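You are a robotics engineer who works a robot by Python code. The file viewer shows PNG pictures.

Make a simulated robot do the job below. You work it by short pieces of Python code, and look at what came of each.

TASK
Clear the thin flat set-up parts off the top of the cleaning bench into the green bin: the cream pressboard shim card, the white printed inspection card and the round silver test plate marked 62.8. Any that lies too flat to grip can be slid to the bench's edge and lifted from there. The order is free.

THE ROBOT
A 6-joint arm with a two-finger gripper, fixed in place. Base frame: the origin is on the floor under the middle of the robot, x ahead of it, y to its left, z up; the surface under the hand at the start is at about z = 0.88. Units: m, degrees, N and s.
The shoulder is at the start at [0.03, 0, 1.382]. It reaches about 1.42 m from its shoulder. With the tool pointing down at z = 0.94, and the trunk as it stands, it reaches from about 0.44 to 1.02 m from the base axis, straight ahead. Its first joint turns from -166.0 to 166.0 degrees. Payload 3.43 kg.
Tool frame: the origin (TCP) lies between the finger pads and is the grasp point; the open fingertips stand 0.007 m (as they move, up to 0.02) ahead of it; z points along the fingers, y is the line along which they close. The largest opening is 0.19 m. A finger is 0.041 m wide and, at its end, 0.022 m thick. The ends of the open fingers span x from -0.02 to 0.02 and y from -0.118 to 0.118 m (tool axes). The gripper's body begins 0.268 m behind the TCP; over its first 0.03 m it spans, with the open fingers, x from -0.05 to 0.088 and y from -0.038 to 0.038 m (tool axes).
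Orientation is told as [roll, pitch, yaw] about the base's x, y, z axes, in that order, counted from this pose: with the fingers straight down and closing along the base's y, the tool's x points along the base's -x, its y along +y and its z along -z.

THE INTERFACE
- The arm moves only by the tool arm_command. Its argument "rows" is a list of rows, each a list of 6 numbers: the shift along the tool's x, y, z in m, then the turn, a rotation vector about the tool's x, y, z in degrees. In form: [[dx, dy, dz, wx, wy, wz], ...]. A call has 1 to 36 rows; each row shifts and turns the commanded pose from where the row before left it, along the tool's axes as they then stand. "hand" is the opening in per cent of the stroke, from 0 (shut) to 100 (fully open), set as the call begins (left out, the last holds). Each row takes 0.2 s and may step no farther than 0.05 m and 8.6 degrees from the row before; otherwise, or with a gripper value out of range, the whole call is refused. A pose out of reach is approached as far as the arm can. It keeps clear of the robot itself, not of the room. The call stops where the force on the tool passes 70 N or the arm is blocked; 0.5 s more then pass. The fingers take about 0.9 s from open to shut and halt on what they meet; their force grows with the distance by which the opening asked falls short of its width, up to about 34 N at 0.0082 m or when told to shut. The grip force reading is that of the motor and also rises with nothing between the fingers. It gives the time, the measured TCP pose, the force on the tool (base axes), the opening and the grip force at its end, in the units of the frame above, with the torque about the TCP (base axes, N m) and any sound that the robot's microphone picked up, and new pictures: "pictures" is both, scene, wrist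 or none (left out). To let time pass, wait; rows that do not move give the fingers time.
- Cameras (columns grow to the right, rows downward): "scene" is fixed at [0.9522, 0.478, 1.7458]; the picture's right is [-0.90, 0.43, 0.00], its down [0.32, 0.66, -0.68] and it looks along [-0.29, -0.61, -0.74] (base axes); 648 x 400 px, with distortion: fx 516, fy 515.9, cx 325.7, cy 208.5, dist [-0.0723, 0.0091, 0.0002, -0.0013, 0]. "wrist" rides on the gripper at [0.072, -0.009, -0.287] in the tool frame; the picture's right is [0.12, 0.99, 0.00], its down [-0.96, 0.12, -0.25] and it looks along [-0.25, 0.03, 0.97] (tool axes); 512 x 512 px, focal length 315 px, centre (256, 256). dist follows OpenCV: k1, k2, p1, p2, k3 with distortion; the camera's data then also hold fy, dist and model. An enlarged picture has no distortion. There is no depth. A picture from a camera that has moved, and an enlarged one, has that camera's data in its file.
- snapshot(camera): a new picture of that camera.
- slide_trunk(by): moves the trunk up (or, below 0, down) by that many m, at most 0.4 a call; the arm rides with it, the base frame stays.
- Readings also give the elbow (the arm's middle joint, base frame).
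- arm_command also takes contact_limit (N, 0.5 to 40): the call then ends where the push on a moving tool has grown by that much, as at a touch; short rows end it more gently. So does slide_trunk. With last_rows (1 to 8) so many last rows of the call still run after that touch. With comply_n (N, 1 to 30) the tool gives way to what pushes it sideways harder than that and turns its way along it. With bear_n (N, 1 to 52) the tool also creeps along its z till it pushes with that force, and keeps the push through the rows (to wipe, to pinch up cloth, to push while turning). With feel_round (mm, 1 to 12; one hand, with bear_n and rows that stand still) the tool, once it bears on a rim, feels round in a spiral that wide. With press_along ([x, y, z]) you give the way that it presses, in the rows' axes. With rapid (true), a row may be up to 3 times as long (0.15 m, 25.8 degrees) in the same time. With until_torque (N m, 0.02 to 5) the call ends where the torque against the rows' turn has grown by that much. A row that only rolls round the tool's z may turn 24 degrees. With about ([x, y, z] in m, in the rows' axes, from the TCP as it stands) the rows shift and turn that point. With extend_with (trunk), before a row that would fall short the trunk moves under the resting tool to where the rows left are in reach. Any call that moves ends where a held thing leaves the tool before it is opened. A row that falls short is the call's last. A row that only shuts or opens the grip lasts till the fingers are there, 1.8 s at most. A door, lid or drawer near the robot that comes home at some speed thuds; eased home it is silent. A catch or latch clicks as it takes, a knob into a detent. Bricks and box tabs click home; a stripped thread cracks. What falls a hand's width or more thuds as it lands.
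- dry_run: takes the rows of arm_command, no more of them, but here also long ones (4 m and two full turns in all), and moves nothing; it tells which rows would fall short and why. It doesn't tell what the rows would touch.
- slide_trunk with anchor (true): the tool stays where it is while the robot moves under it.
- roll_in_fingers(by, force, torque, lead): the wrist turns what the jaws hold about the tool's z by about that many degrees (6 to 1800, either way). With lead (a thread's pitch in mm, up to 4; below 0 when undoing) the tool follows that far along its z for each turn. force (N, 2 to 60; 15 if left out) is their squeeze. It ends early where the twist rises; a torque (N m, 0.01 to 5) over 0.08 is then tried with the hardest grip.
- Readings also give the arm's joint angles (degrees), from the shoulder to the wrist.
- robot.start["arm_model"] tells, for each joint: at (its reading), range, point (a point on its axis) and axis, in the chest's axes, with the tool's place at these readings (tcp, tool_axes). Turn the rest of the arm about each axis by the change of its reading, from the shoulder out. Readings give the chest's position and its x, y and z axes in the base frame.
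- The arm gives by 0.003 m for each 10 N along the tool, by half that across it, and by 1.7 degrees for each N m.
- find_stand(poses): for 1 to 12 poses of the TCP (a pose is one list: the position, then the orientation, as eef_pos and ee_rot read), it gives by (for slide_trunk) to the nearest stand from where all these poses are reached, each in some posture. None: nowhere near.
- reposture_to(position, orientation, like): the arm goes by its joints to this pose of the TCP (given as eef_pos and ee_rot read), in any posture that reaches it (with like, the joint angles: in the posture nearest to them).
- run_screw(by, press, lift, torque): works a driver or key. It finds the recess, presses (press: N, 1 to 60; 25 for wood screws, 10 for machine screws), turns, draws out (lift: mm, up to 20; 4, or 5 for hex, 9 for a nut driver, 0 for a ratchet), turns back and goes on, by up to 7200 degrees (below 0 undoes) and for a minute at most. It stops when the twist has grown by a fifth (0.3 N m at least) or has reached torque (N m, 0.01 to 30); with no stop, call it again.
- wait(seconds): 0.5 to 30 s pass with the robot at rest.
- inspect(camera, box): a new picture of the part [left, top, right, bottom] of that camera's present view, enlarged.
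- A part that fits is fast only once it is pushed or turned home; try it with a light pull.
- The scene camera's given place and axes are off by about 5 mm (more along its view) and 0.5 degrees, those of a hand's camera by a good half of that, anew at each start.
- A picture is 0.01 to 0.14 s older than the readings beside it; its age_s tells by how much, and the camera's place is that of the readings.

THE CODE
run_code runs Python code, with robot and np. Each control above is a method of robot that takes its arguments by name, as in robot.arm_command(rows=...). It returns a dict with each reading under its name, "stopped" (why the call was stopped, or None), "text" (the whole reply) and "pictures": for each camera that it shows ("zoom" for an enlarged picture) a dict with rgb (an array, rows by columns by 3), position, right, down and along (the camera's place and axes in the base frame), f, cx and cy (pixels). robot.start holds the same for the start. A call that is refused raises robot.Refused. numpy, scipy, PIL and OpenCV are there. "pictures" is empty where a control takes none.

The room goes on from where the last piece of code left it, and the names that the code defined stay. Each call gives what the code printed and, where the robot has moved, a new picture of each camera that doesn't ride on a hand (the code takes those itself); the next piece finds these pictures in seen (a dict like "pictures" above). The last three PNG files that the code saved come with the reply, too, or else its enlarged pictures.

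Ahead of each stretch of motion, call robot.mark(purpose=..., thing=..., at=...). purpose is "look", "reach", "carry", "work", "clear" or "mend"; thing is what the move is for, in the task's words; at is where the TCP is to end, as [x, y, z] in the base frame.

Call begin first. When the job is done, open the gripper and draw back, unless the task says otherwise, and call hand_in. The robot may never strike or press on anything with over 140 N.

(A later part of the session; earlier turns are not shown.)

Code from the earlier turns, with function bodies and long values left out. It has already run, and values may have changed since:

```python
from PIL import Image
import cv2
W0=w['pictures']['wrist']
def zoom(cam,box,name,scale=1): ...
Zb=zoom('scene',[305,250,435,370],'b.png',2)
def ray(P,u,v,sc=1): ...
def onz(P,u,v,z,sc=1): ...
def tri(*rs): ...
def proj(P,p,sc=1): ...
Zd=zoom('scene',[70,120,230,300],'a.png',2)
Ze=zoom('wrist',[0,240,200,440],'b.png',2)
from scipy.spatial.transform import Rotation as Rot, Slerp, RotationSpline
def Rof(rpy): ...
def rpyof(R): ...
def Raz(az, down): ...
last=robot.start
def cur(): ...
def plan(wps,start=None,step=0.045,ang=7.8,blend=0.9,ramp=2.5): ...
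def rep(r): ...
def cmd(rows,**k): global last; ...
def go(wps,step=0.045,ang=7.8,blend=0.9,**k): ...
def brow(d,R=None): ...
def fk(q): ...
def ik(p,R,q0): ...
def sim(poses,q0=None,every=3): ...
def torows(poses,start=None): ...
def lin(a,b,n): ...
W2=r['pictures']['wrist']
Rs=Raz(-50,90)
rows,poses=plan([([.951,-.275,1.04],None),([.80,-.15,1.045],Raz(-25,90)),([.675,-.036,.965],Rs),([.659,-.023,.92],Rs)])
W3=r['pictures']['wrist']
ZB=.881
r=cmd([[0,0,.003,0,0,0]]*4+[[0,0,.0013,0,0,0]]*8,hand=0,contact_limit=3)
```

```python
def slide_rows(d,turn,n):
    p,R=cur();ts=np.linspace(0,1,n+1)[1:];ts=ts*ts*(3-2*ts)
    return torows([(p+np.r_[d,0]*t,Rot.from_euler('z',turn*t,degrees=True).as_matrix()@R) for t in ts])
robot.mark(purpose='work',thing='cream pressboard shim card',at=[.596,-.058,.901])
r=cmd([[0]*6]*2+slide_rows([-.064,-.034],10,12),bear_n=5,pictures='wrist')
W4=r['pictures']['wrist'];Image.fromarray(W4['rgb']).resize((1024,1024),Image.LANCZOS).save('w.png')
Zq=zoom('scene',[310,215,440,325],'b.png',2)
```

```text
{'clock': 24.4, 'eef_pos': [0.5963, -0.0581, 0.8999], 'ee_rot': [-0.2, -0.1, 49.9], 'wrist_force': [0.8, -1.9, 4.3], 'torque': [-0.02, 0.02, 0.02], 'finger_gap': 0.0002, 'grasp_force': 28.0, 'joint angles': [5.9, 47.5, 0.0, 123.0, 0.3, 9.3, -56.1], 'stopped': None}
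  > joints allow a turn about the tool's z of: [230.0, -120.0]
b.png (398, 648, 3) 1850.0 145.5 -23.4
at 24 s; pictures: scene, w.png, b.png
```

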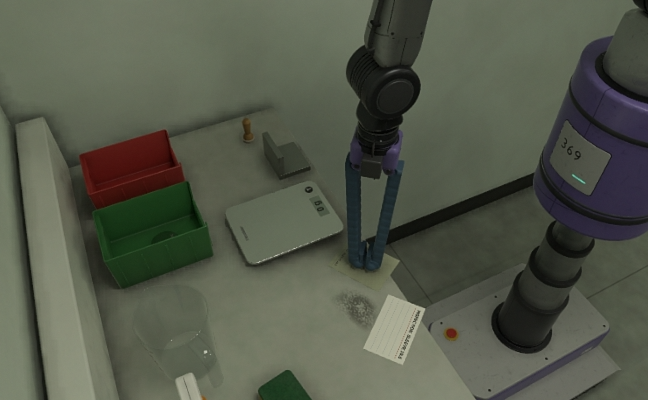

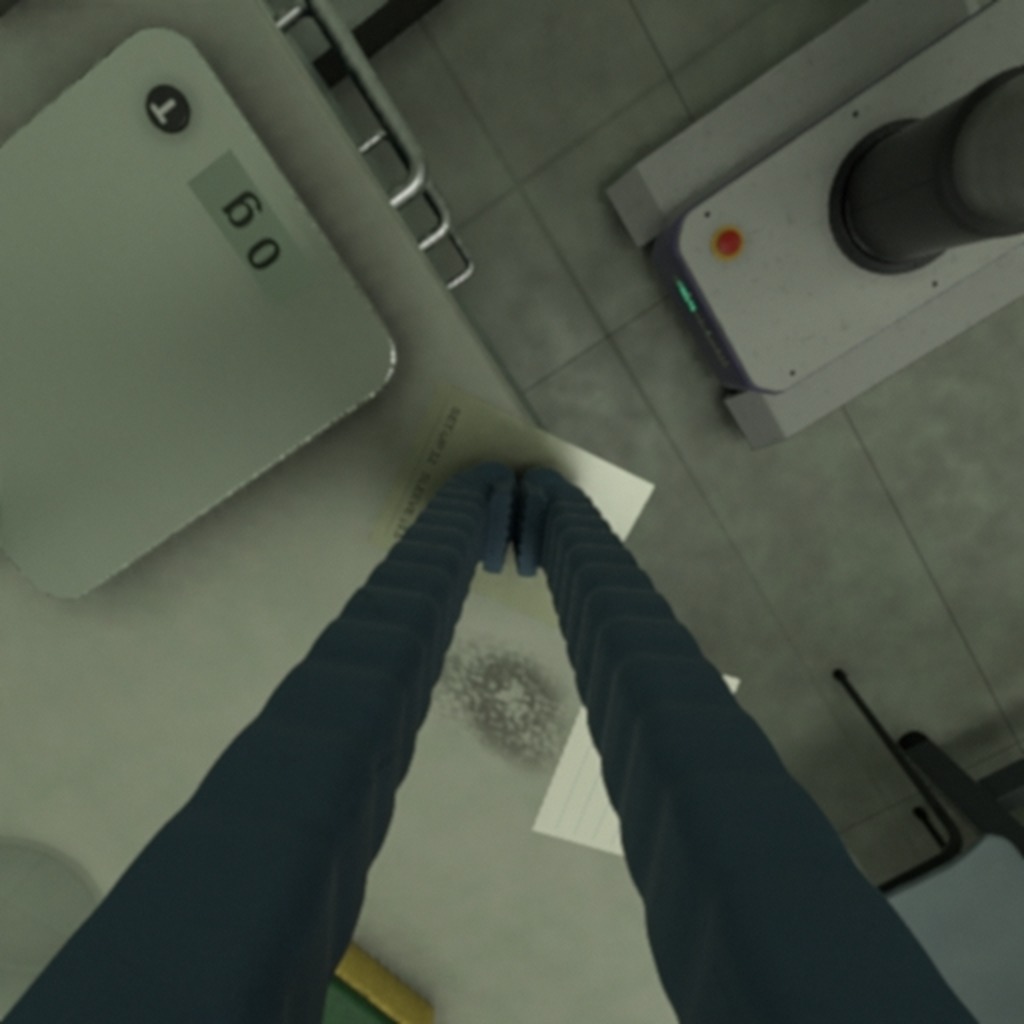

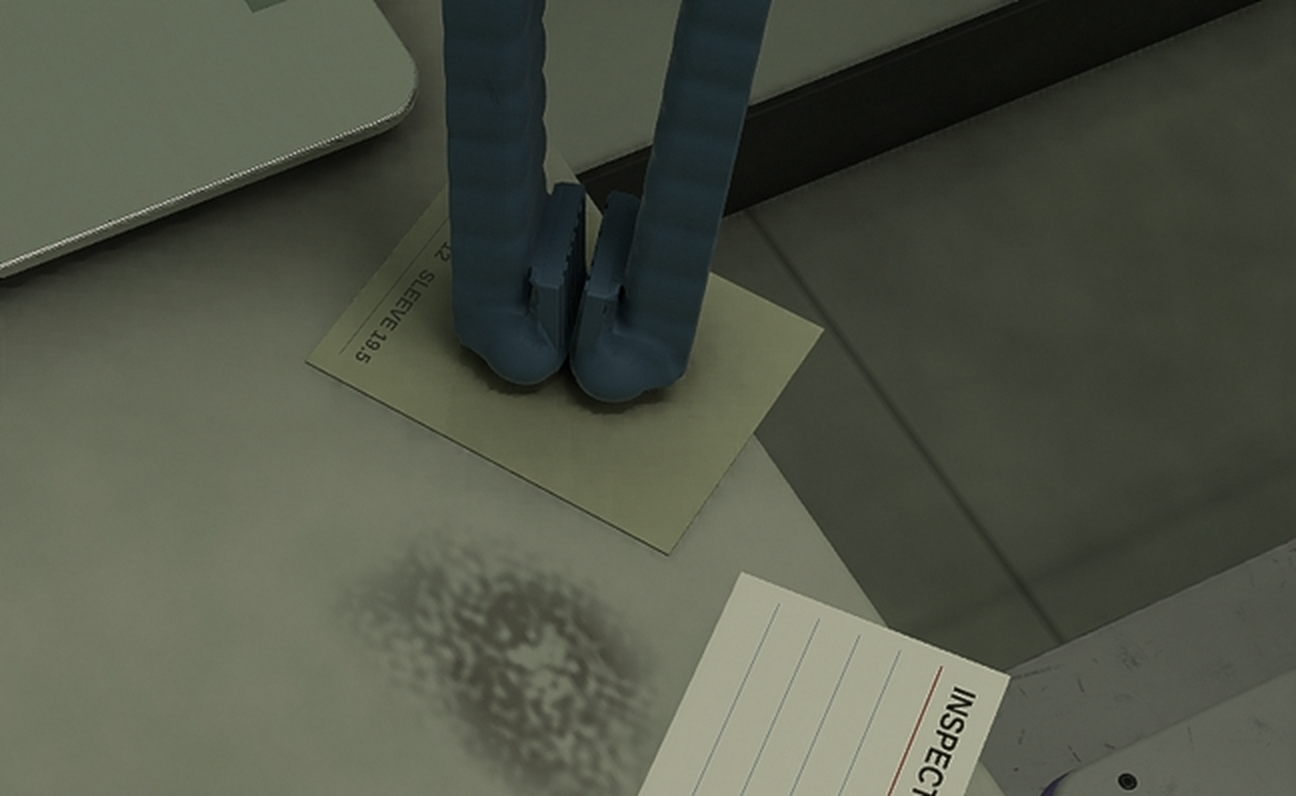

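```python
print('shim',onz(W4,453,385,ZB,2),onz(W4,655,486,ZB,2),onz(W4,370,537,ZB,2),[onz(Zq,*a,ZB,2) for a in[(824,329),(668,553),(305,361)]])
print('bar end',tri(ray(W4,838,674,2),ray(W3,902,592,2),ray(W0,912,266,2)))
for z in(0,.3,.5,.7,.85):print(z,onz(W4,1000,836,z,2),onz(W4,950,850,z,2))
c=(onz(W4,655,486,ZB,2)+onz(W4,370,537,ZB,2))/2;print(c);assert c[0]>.582
robot.mark(purpose='reach',thing='white printed inspection card',at=[.627,.102,.901])
p,R=cur()
r=go([(p+[0,0,.028],None),([.627,.102,.926],Raz(-50,90)),([.627,.102,.908],None)],step=.035,blend=.7)
r=cmd([[0,0,.0013,0,0,0]]*10,contact_limit=3)
Zq=zoom('scene',[320,240,450,370],'b.png',2)
```

```text
shim [ 0.5867 -0.1216  0.881 ] [ 0.531  -0.0265  0.881 ] [ 0.6647 -0.0825  0.881 ] [array([ 0.5333, -0.039 ,  0.881 ]), array([0.6122, 0.0085, 0.881 ]), array([ 0.6743, -0.0938,  0.881 ])]
bar end (array([0.3518, 0.7887, 0.0088]), [0.0025, 0.0031, 0.0011])
0 [0.2224 1.3532 0.    ] [0.3308 1.3273 0.    ]
0.3 [0.3061 0.981  0.3   ] [0.3871 0.9617 0.3   ]
0.5 [0.3619 0.7329 0.5   ] [0.4246 0.7179 0.5   ]
0.7 [0.4177 0.4847 0.7   ] [0.4621 0.4741 0.7   ]
0.85 [0.4595 0.2986 0.85  ] [0.4903 0.2912 0.85  ]
[ 0.5978 -0.0545  0.881 ]
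8 rows
{'clock': 26.5, 'eef_pos': [0.6254, 0.1023, 0.9055], 'ee_rot': [0.2, 0.4, 40.3], 'wrist_force': [-1.1, -0.1, -0.3], 'torque': [0.01, 0.0, 0.03], 'finger_gap': 0.0002, 'grasp_force': 29.6, 'joint angles': [-9.8, 48.2, 0.0, 117.3, -0.2, 14.9, -30.2], 'stopped': None}
  > joints allow a turn about the tool's z of: [200.0, -140.0]
{'clock': 28.4, 'eef_pos': [0.6255, 0.1015, 0.9007], 'ee_rot': [0.2, 0.4, 40.3], 'wrist_force': [0.2, -0.6, 0.8], 'torque': [0.01, 0.01, -0.01], 'finger_gap': 0.0002, 'grasp_force': 28.7, 'joint angles': [-9.8, 48.7, 0.0, 117.3, 0.2, 14.2, -30.7], 'stopped': "stopped in row 7: the force on the tool changed by as much as was asked; the commanded pose now lies on the row's line, as far along as the tool got"}
  > joints allow a turn about the tool's z of: [200.0, -140.0]
  > stopped in row 7: the force on the tool changed by as much as was asked; the commanded pose now lies on the row's line, as far along as the tool got
b.png (398, 648, 3) 1555.6 142.7 -95.2
at 28 s; pictures: scene, b.png
```

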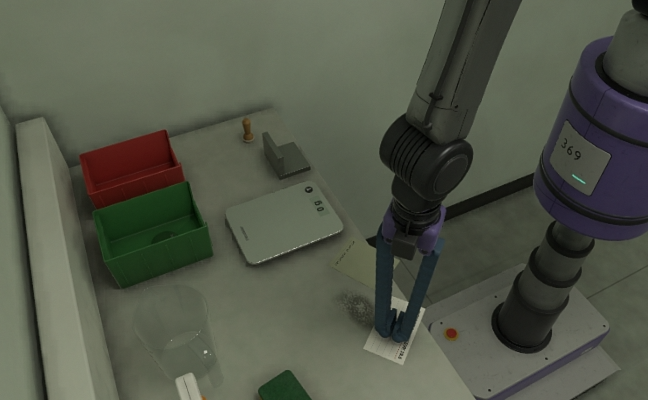

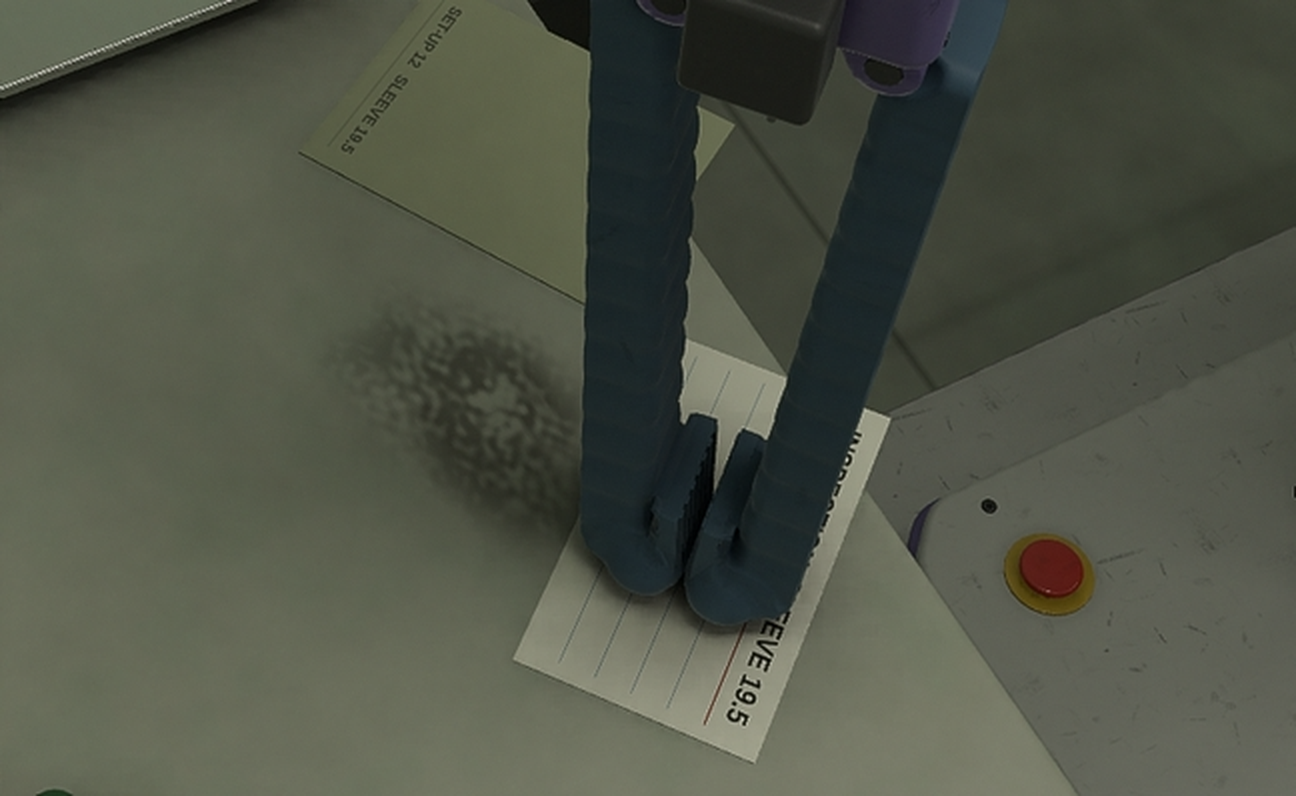

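```python
robot.mark(purpose='work',thing='white printed inspection card',at=[.593,.106,.900])
r=cmd([[0]*6]*2+slide_rows([-.033,.005],0,8),bear_n=5,pictures='wrist')
W5=r['pictures']['wrist'];Image.fromarray(W5['rgb']).resize((1024,1024),Image.LANCZOS).save('w.png')
Zq=zoom('scene',[330,240,460,370],'b.png',2)
```

```text
{'clock': 30.8, 'eef_pos': [0.5935, 0.1074, 0.9007], 'ee_rot': [0.2, 0.3, 40.3], 'wrist_force': [0.7, -0.2, 5.0], 'torque': [-0.03, -0.07, 0.05], 'finger_gap': 0.0002, 'grasp_force': 27.9, 'joint angles': [-10.8, 47.7, 0.0, 121.8, 0.2, 10.6, -29.7], 'stopped': None}
  > joints allow a turn about the tool's z of: [200.0, -140.0]
b.png (398, 648, 3) 1554.6 112.3 -95.1
at 31 s; pictures: scene, w.png, b.png
```

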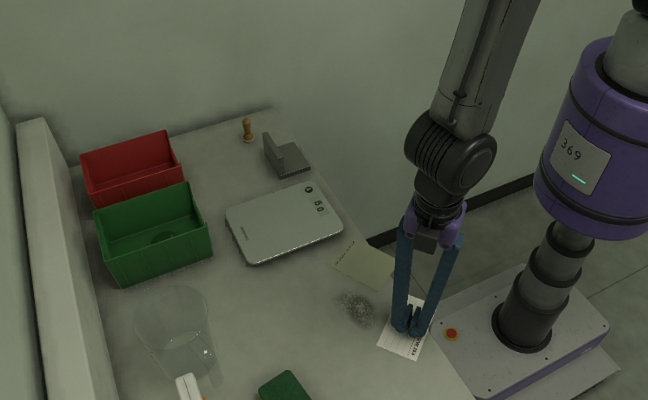

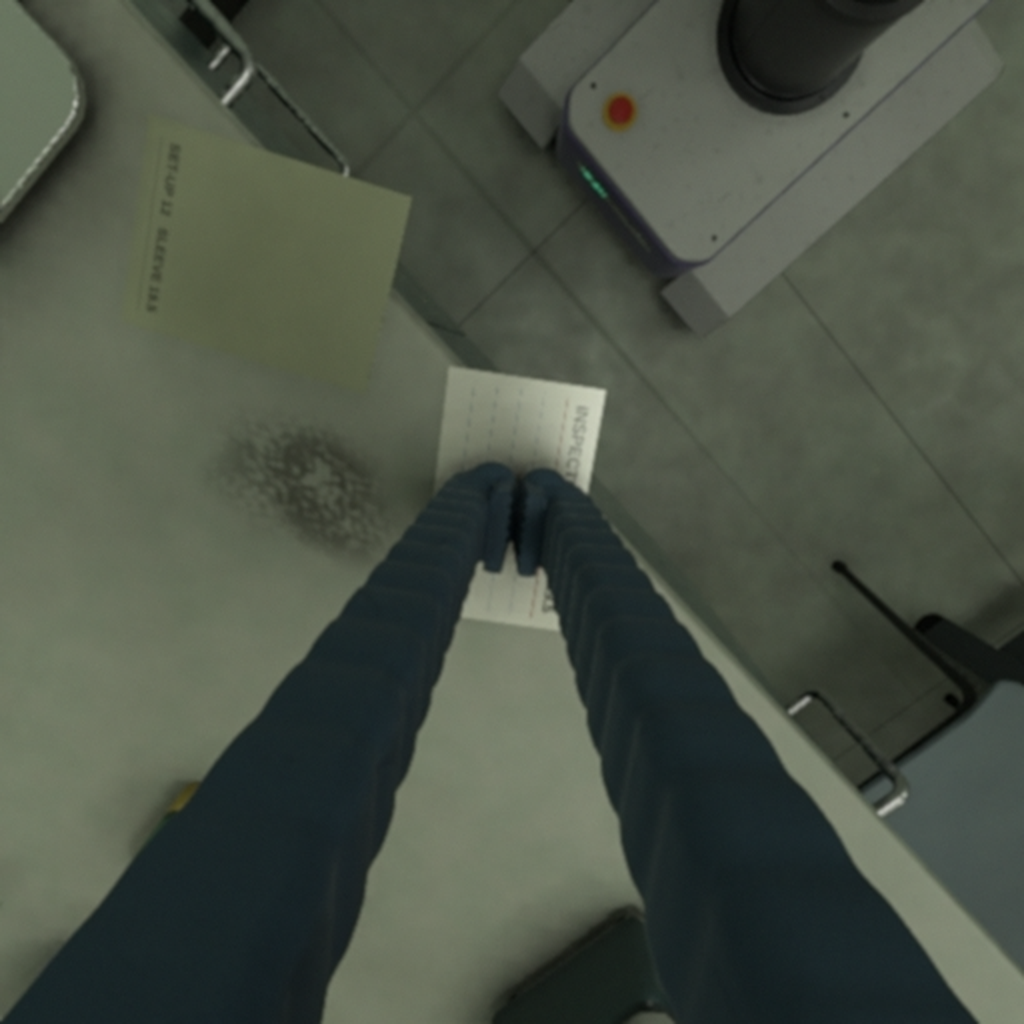

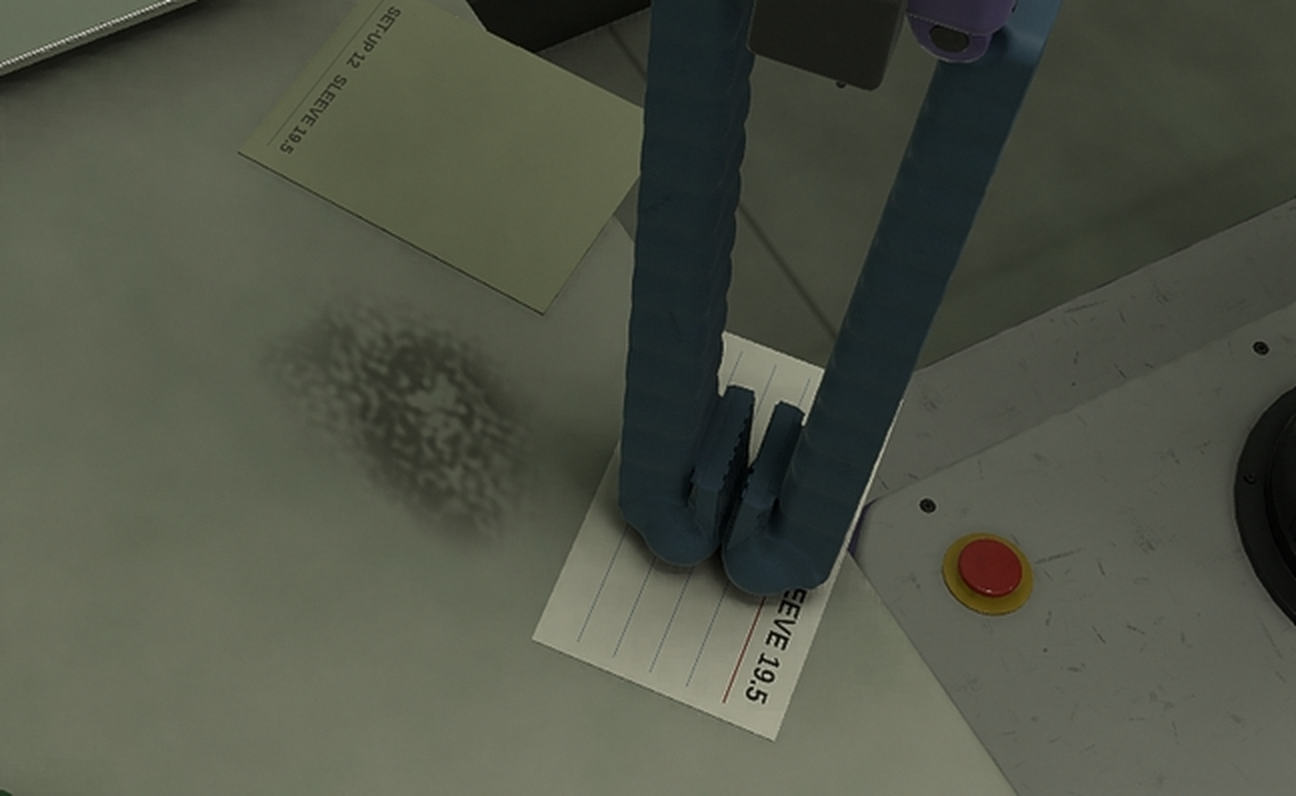

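```python
w1,w2=onz(W5,449,366,ZB,2),onz(W5,607,390,ZB,2)
S=[onz(W5,*a,ZB,2) for a in[(152,118),(412,197),(367,391),(129,320)]]
print(w1,w2,S,'edge',[onz(W5,*a,ZB,2) for a in[(257,145),(392,289),(640,560),(1023,975)]])
print('scene w4,w3',onz(Zq,532,638,ZB,2)-onz(Zb,601,648,ZB,2),onz(Zq,775,741,ZB,2)-onz(Zb,863,760,ZB,2))
print('handle',tri(ray(W5,250,66,2),ray(W4,419,180,2)),'chair',tri(ray(W5,970,700,2),ray(W4,953,850,2)))
def retime(poses,q0=None,start=None,dqmax=11,step=.046,ang=8.0):
    # resample a fine path so that joints, shift and turn stay within their limits per row
    st=start if start is not None else cur();poses=[st]+list(poses)
    q=np.array(last['joint angles'] if q0 is None else q0,float);q,_=ik(*st,q);c=[0]
    for a,b in zip(poses[:-1],poses[1:]):
        q1,e=ik(*b,q);assert e<2e-3
        c.append(max(abs(q1-q).max()/dqmax,np.linalg.norm(b[0]-a[0])/step,np.degrees(Rot.from_matrix(a[1].T@b[1]).magnitude())/ang,.25));q=q1
    s=np.cumsum(c);n=int(np.ceil(s[-1]));ts=np.linspace(0,s[-1],n+1)[1:]
    sl=Slerp(s,Rot.from_matrix([p[1] for p in poses]));PP=np.array([p[0] for p in poses])
    return [(np.array([np.interp(t,s,PP[:,k]) for k in range(3)]),sl(t).as_matrix()) for t in ts]
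def fine(wps,start=None,blend=.9,**k):
    return retime(plan(wps,start=start,step=.045/4,ang=7.8/4,blend=blend*4)[1],start=start,**k)
Rg=Raz(-50,0)
p,R=cur()
wps=[(p+[0,0,.04],None),([.585,.115,.985],Raz(-65,70)),([.51,.135,.96],Raz(-58,30)),([.478,.150,.885],Rg)]
poses=fine(wps);sim(poses,every=1);rows=torows(poses);print(robot.dry_run(rows=rows)['text'])
```

```text
[0.571 0.039 0.881] [0.5234 0.0986 0.881 ] [array([ 0.5921, -0.1236,  0.881 ]), array([ 0.5318, -0.0248,  0.881 ]), array([0.608 , 0.0206, 0.881 ]), array([ 0.6657, -0.0774,  0.881 ])] edge [array([ 0.5667, -0.0857,  0.881 ]), array([ 0.5661, -0.0036,  0.881 ]), array([0.567 , 0.1751, 0.881 ]), array([0.5674, 0.5437, 0.881 ])]
scene w4,w3 [-0.025   0.0047  0.    ] [-0.0251  0.0049  0.    ]
handle (array([ 0.545 , -0.3056,  0.5074]), [0.0017, 0.0017]) chair (array([0.4051, 0.802 , 0.4335]), [0.0034, 0.0034])
0 [0.593 0.107 0.911] [-11.  47.   0. 122.  -1.  12. -29.] dq 1.0 e 0.0 elb [0.47 0.08 1.74] wr [0.6  0.11 1.33]
1 [0.593 0.108 0.93 ] [-12.  45.   0. 123.  -7.  12. -20.] dq 8.0 e 0.0 elb [0.46 0.09 1.75] wr [0.59 0.12 1.34]
2 [0.592 0.109 0.942] [-13.  43.   0. 124. -15.  13.  -9.] dq 11.0 e 0.0 elb [0.44 0.1  1.76] wr [0.58 0.13 1.36]
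3 [0.591 0.109 0.95 ] [-15.  43.   0. 124. -24.  13.   2.] dq 11.0 e 0.0 elb [0.44 0.11 1.77] wr [0.57 0.14 1.36]
4 [0.59  0.11  0.956] [-16.  42.   0. 125. -32.  14.  12.] dq 11.0 e 0.0 elb [0.43 0.12 1.78] wr [0.57 0.16 1.37]
5 [0.589 0.111 0.962] [-18.  41.  -0. 125. -40.  15.  23.] dq 11.0 e 0.0 elb [0.42 0.13 1.78] wr [0.56 0.17 1.37]
6 [0.588 0.112 0.967] [-20.  41.  -0. 126. -47.  17.  34.] dq 11.0 e 0.0 elb [0.41 0.14 1.78] wr [0.55 0.19 1.37]
7 [0.586 0.113 0.973] [-23.  41.   0. 126. -54.  19.  45.] dq 11.0 e 0.0 elb [0.41 0.16 1.78] wr [0.54 0.21 1.37]
8 [0.582 0.115 0.978] [-26.  41.   0. 127. -60.  23.  56.] dq 11.0 e 0.0 elb [0.4  0.18 1.78] wr [0.52 0.24 1.37]
9 [0.575 0.117 0.98 ] [-30.  42.   0. 127. -66.  27.  67.] dq 11.0 e 0.0 elb [0.39 0.21 1.77] wr [0.5  0.27 1.36]
10 [0.564 0.121 0.978] [-36.  45.   0. 128. -71.  33.  78.] dq 11.0 e 0.0 elb [0.38 0.25 1.75] wr [0.46 0.31 1.33]
11 [0.55  0.124 0.973] [-42.  49.   0. 128. -74.  40.  86.] dq 8.0 e 0.0 elb [0.37 0.31 1.72] wr [0.42 0.35 1.3 ]
12 [0.535 0.128 0.968] [-48.  54.   0. 127. -73.  46.  92.] dq 7.0 e 0.0 elb [0.36 0.36 1.68] wr [0.38 0.39 1.25]
13 [0.522 0.132 0.963] [-53.  59.   0. 125. -71.  53.  95.] dq 6.0 e 0.0 elb [0.34 0.41 1.64] wr [0.35 0.42 1.21]
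14 [0.51  0.136 0.953] [-58.  65.   0. 123. -69.  59.  98.] dq 6.0 e 0.0 elb [0.32 0.45 1.58] wr [0.31 0.44 1.15]
15 [0.5   0.14  0.937] [-61.  72.   0. 119. -67.  65. 101.] dq 7.0 e 0.0 elb [0.3  0.49 1.52] wr [0.28 0.46 1.09]
16 [0.492 0.143 0.919] [-65.  79.   0. 114. -65.  71. 103.] dq 7.0 e 0.0 elb [0.27 0.51 1.44] wr [0.25 0.47 1.02]
17 [0.485 0.147 0.901] [-67.  86.   0. 108. -63.  77. 103.] dq 7.0 e 0.0 elb [0.25 0.53 1.38] wr [0.23 0.47 0.95]
18 [0.48  0.149 0.89 ] [-68.  91.   0. 104. -62.  81. 103.] dq 5.0 e 0.0 elb [0.24 0.53 1.33] wr [0.22 0.47 0.9 ]
19 [0.478 0.15  0.885] [-69.  93.  -0. 102. -62.  83. 103.] dq 2.0 e 0.0 elb [0.24 0.53 1.31] wr [0.21 0.47 0.89]
every row is in reach
at 31 s; pictures: scene
```

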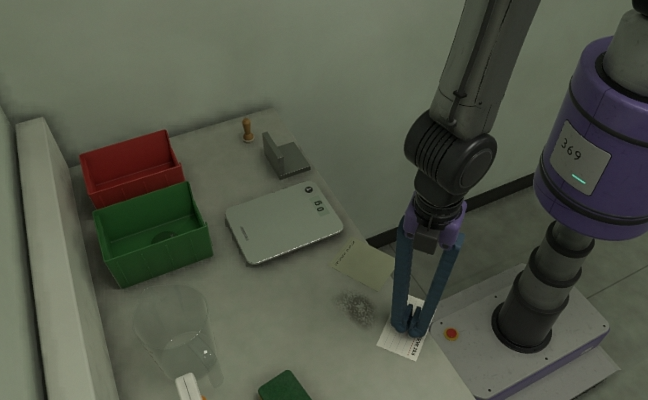

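```python
Rg=Raz(-51,0);G=np.array([.535,.0986,.881]);pre=G-Rg[:,2]*.065
robot.mark(purpose='reach',thing='white printed inspection card',at=G.tolist())
p,R=cur()
poses=fine([(p+[0,0,.035],None),([.585,.115,.98],Raz(-65,70)),([.515,.135,.955],Raz(-58,30)),(pre,Rg)],dqmax=12)
rows=torows(poses);print(len(rows),robot.dry_run(rows=rows)['text'])
r=cmd(rows,pictures='wrist')
W6=r['pictures']['wrist'];Image.fromarray(W6['rgb']).resize((1024,1024),Image.LANCZOS).save('w.png')
Zp=zoom('wrist',[186,186,326,326],'a.png',2)
Zq=zoom('scene',[350,260,500,380],'b.png',2)
```

```text
20 every row is in reach
{'clock': 35.2, 'eef_pos': [0.4922, 0.1503, 0.8787], 'ee_rot': [-90.5, -0.3, 38.8], 'wrist_force': [0.8, 0.4, 0.2], 'torque': [-0.05, 0.0, 0.04], 'finger_gap': 0.0002, 'grasp_force': 29.3, 'joint angles': [-66.9, 93.2, 0.0, 99.7, -62.4, 84.5, 101.6], 'stopped': None}
  > joints allow a turn about the tool's z of: [70.0, -270.0]
a.png (512, 512, 3) 1152.3 256.0 256.0
b.png (398, 648, 3) 1670.1 -2.7 -167.0
at 35 s; pictures: scene, w.png, a.png, b.png
```

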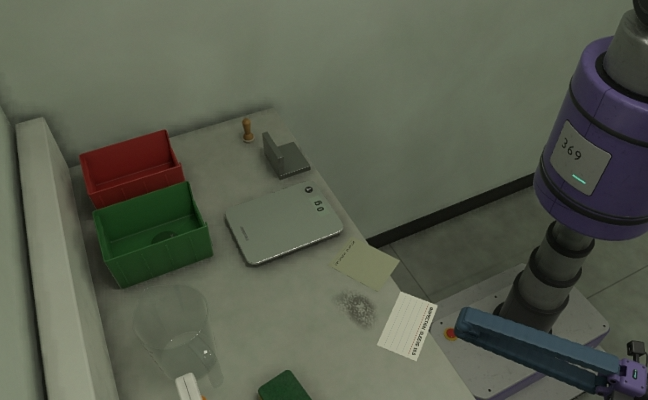

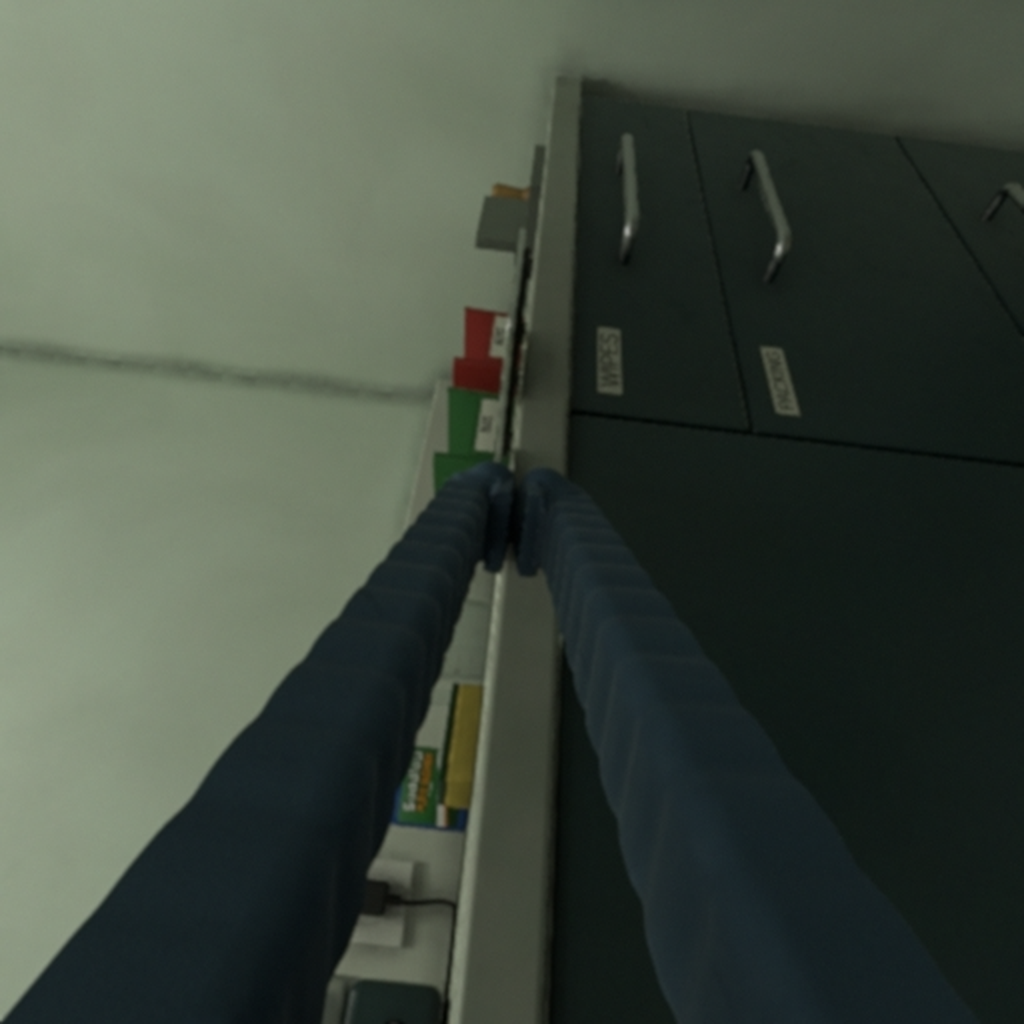

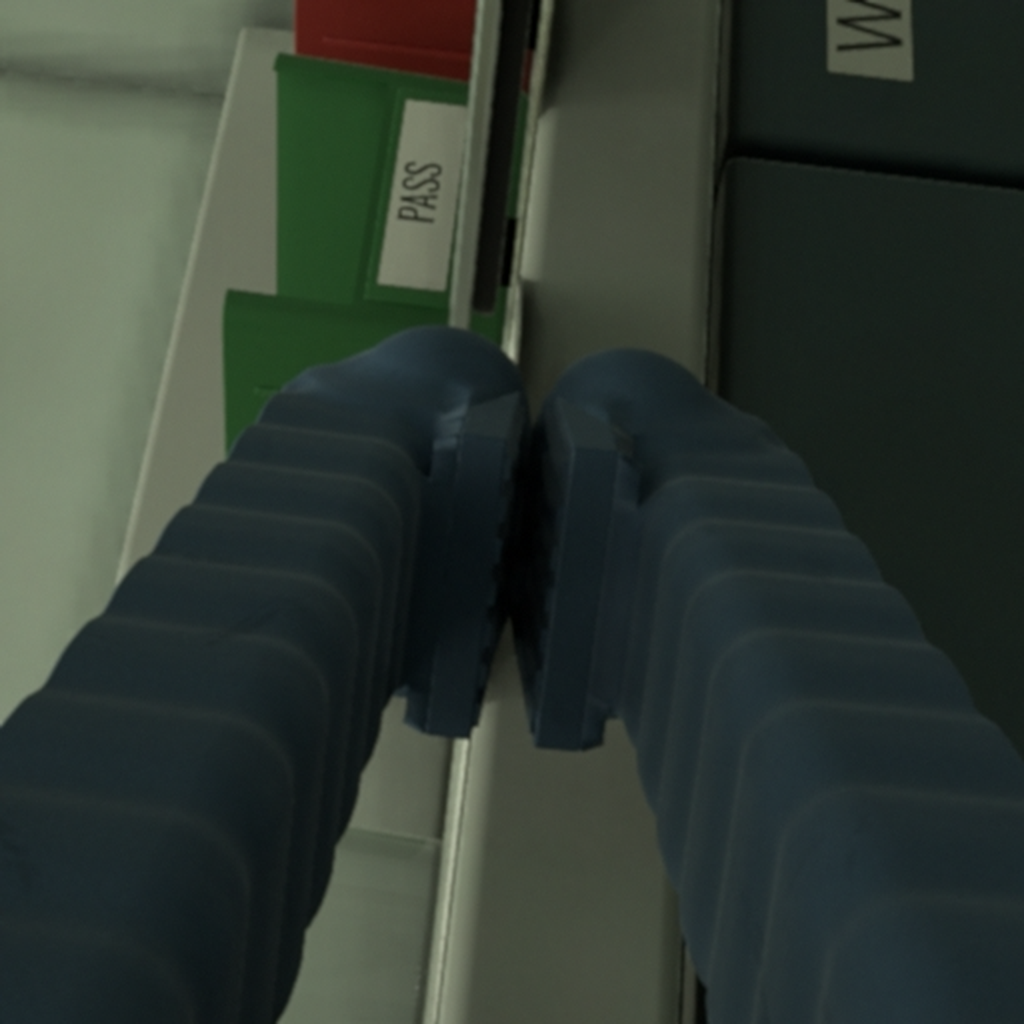

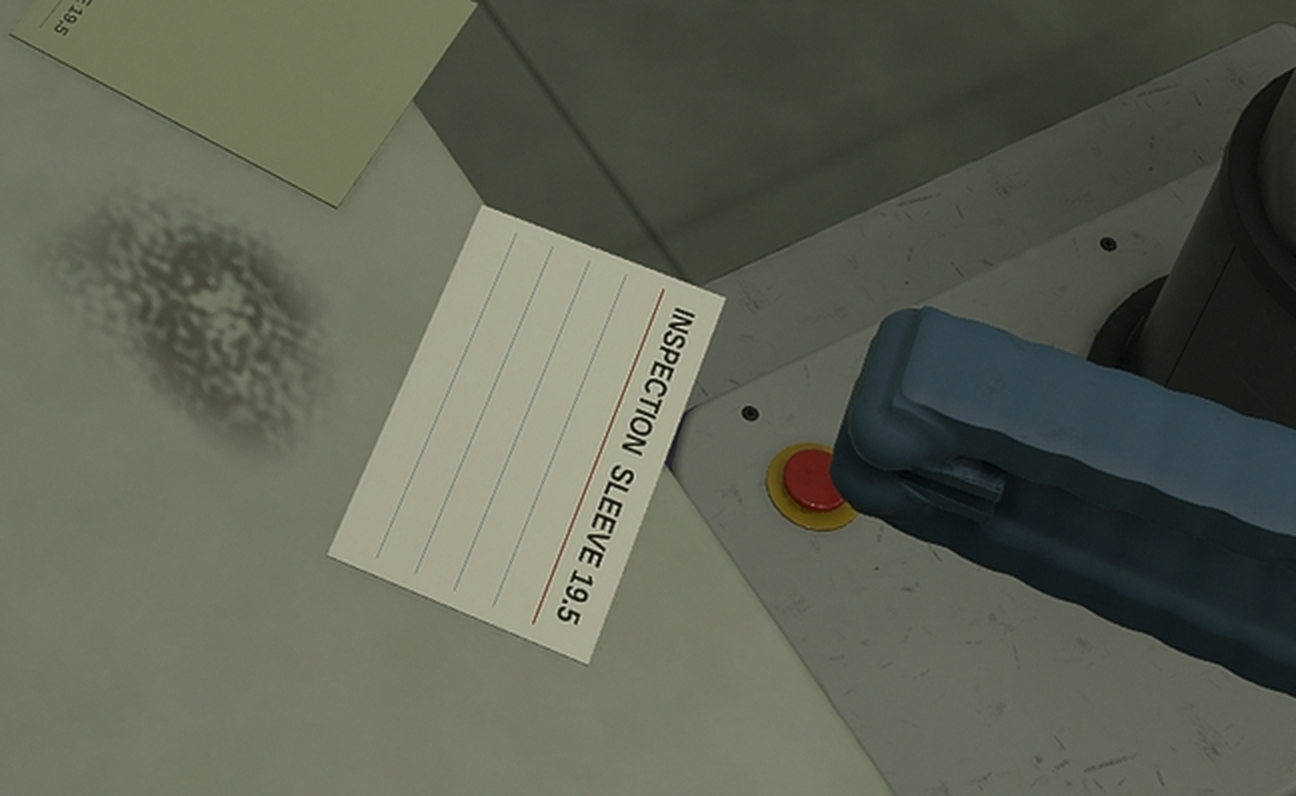

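```python
p,R=cur()
for x in(.012,0,-.012):print('gap',proj(Zp,p+R@[x,0,.0105],2),proj(Zq,p+R@[x,0,.0105],2))
for z in(.879,.881,.883):
    print(z,'w2',proj(Zp,[.523,.0975,z],2),'s2',proj(Zp,[.5315,-.0255,z],2),'edge',proj(Zp,[.567,.16,z],2),proj(Zp,[.567,.19,z],2))
print([onz(Zq,*a,ZB,2) for a in[(726,298),(484,205),(328,553),(589,664)]])
print('capsule end centres',onz(Zq,888,432,p[2]+.0095,2),p+R@[-.011,-.0095,.0105])
```

```text
gap [523.1123 399.9221] [909.6023 386.1849]
gap [512.015  487.9621] [898.7457 418.7391]
gap [501.1302 574.3164] [887.7238 451.7889]
0.879 w2 [520.15   352.9468] s2 [ 566.5278 -111.626 ] edge [462.7785 852.2122] [ 443.6244 1036.5693]
0.881 w2 [507.1431 351.4265] s2 [ 555.9513 -112.9087] edge [449.6761 850.7426] [ 429.8073 1035.0437]
0.883 w2 [494.1331 349.9058] s2 [ 545.3726 -114.1917] edge [436.5704 849.2728] [ 415.9866 1033.5177]
[array([0.5223, 0.0871, 0.881 ]), array([0.5706, 0.0274, 0.881 ]), array([0.671 , 0.1084, 0.881 ]), array([0.6225, 0.1687, 0.881 ])]
capsule end centres [0.5091 0.1479 0.8882] [0.5073 0.149  0.8883]
at 35 s; pictures: none, as the robot has not moved
```

```python
Zt=robot.inspect(camera='scene',box=[420,290,500,345])['pictures']['zoom']
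def overlay(Z,pts,name,sc=2,gain=1.6):
    im=cv2.resize(np.clip(Z['rgb']*gain,0,255).astype(np.uint8),None,fx=sc,fy=sc,interpolation=cv2.INTER_CUBIC)
    for q in pts:
        u,v=proj(Z,q,sc);cv2.circle(im,(int(round(u)),int(round(v))),4,(255,0,0),-1)
    Image.fromarray(im).save(name)
pts=[p+R@[x,y,.0105] for x in(-.0205,-.011,.011,.0205) for y in(-.0095,.0095)]+[[.523,.0975,.881]]
overlay(Zt,pts,'a.png',gain=2.0)
```

```text
at 35 s; pictures: a.png
```

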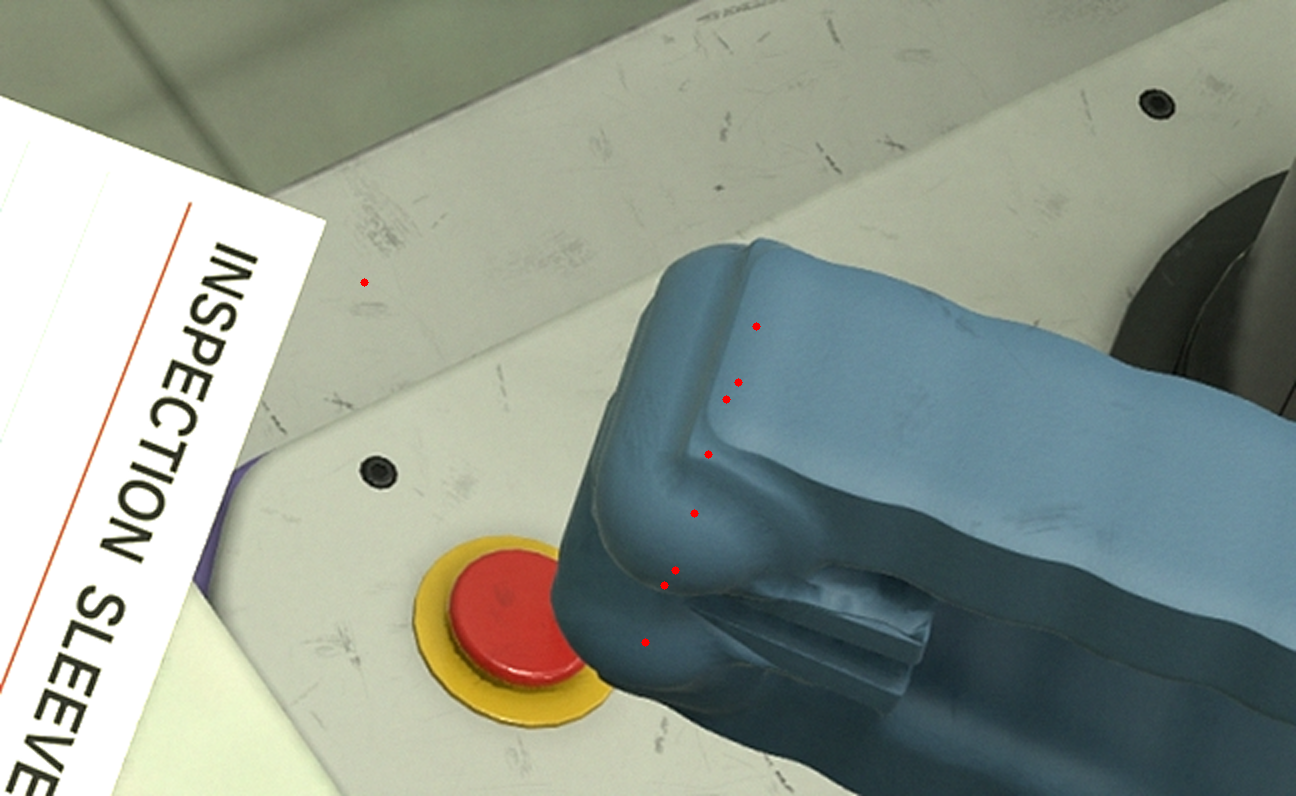

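```python
G=np.array([.533,.0965,.8812])
r=cmd(torows(lin(cur(),(G,Rg),14)),hand=15,contact_limit=4)
Zp=zoom('wrist',[206,206,306,306],'b.png',2)
p,R=cur()
print('gap',proj(Zp,p+R@[0,0,.0105],2))
Zt=robot.inspect(camera='scene',box=[395,280,475,335])['pictures']['zoom'];overlay(Zt,[],'a.png',gain=1.4)
```

```text
{'clock': 38.4, 'eef_pos': [0.5352, 0.0969, 0.8813], 'ee_rot': [-90.0, 0.1, 38.7], 'wrist_force': [0.4, -0.5, -0.4], 'torque': [-0.01, 0.0, -0.01], 'finger_gap': 0.0278, 'grasp_force': 0.1, 'joint angles': [-59.9, 92.9, 0.0, 103.9, -69.8, 84.0, 105.7], 'stopped': None}
  > joints allow a turn about the tool's z of: [60.0, -270.0]
b.png (512, 512, 3) 1613.2 256.0 256.0
gap [510.4413 494.1054]
at 38 s; pictures: scene, b.png, a.png
```

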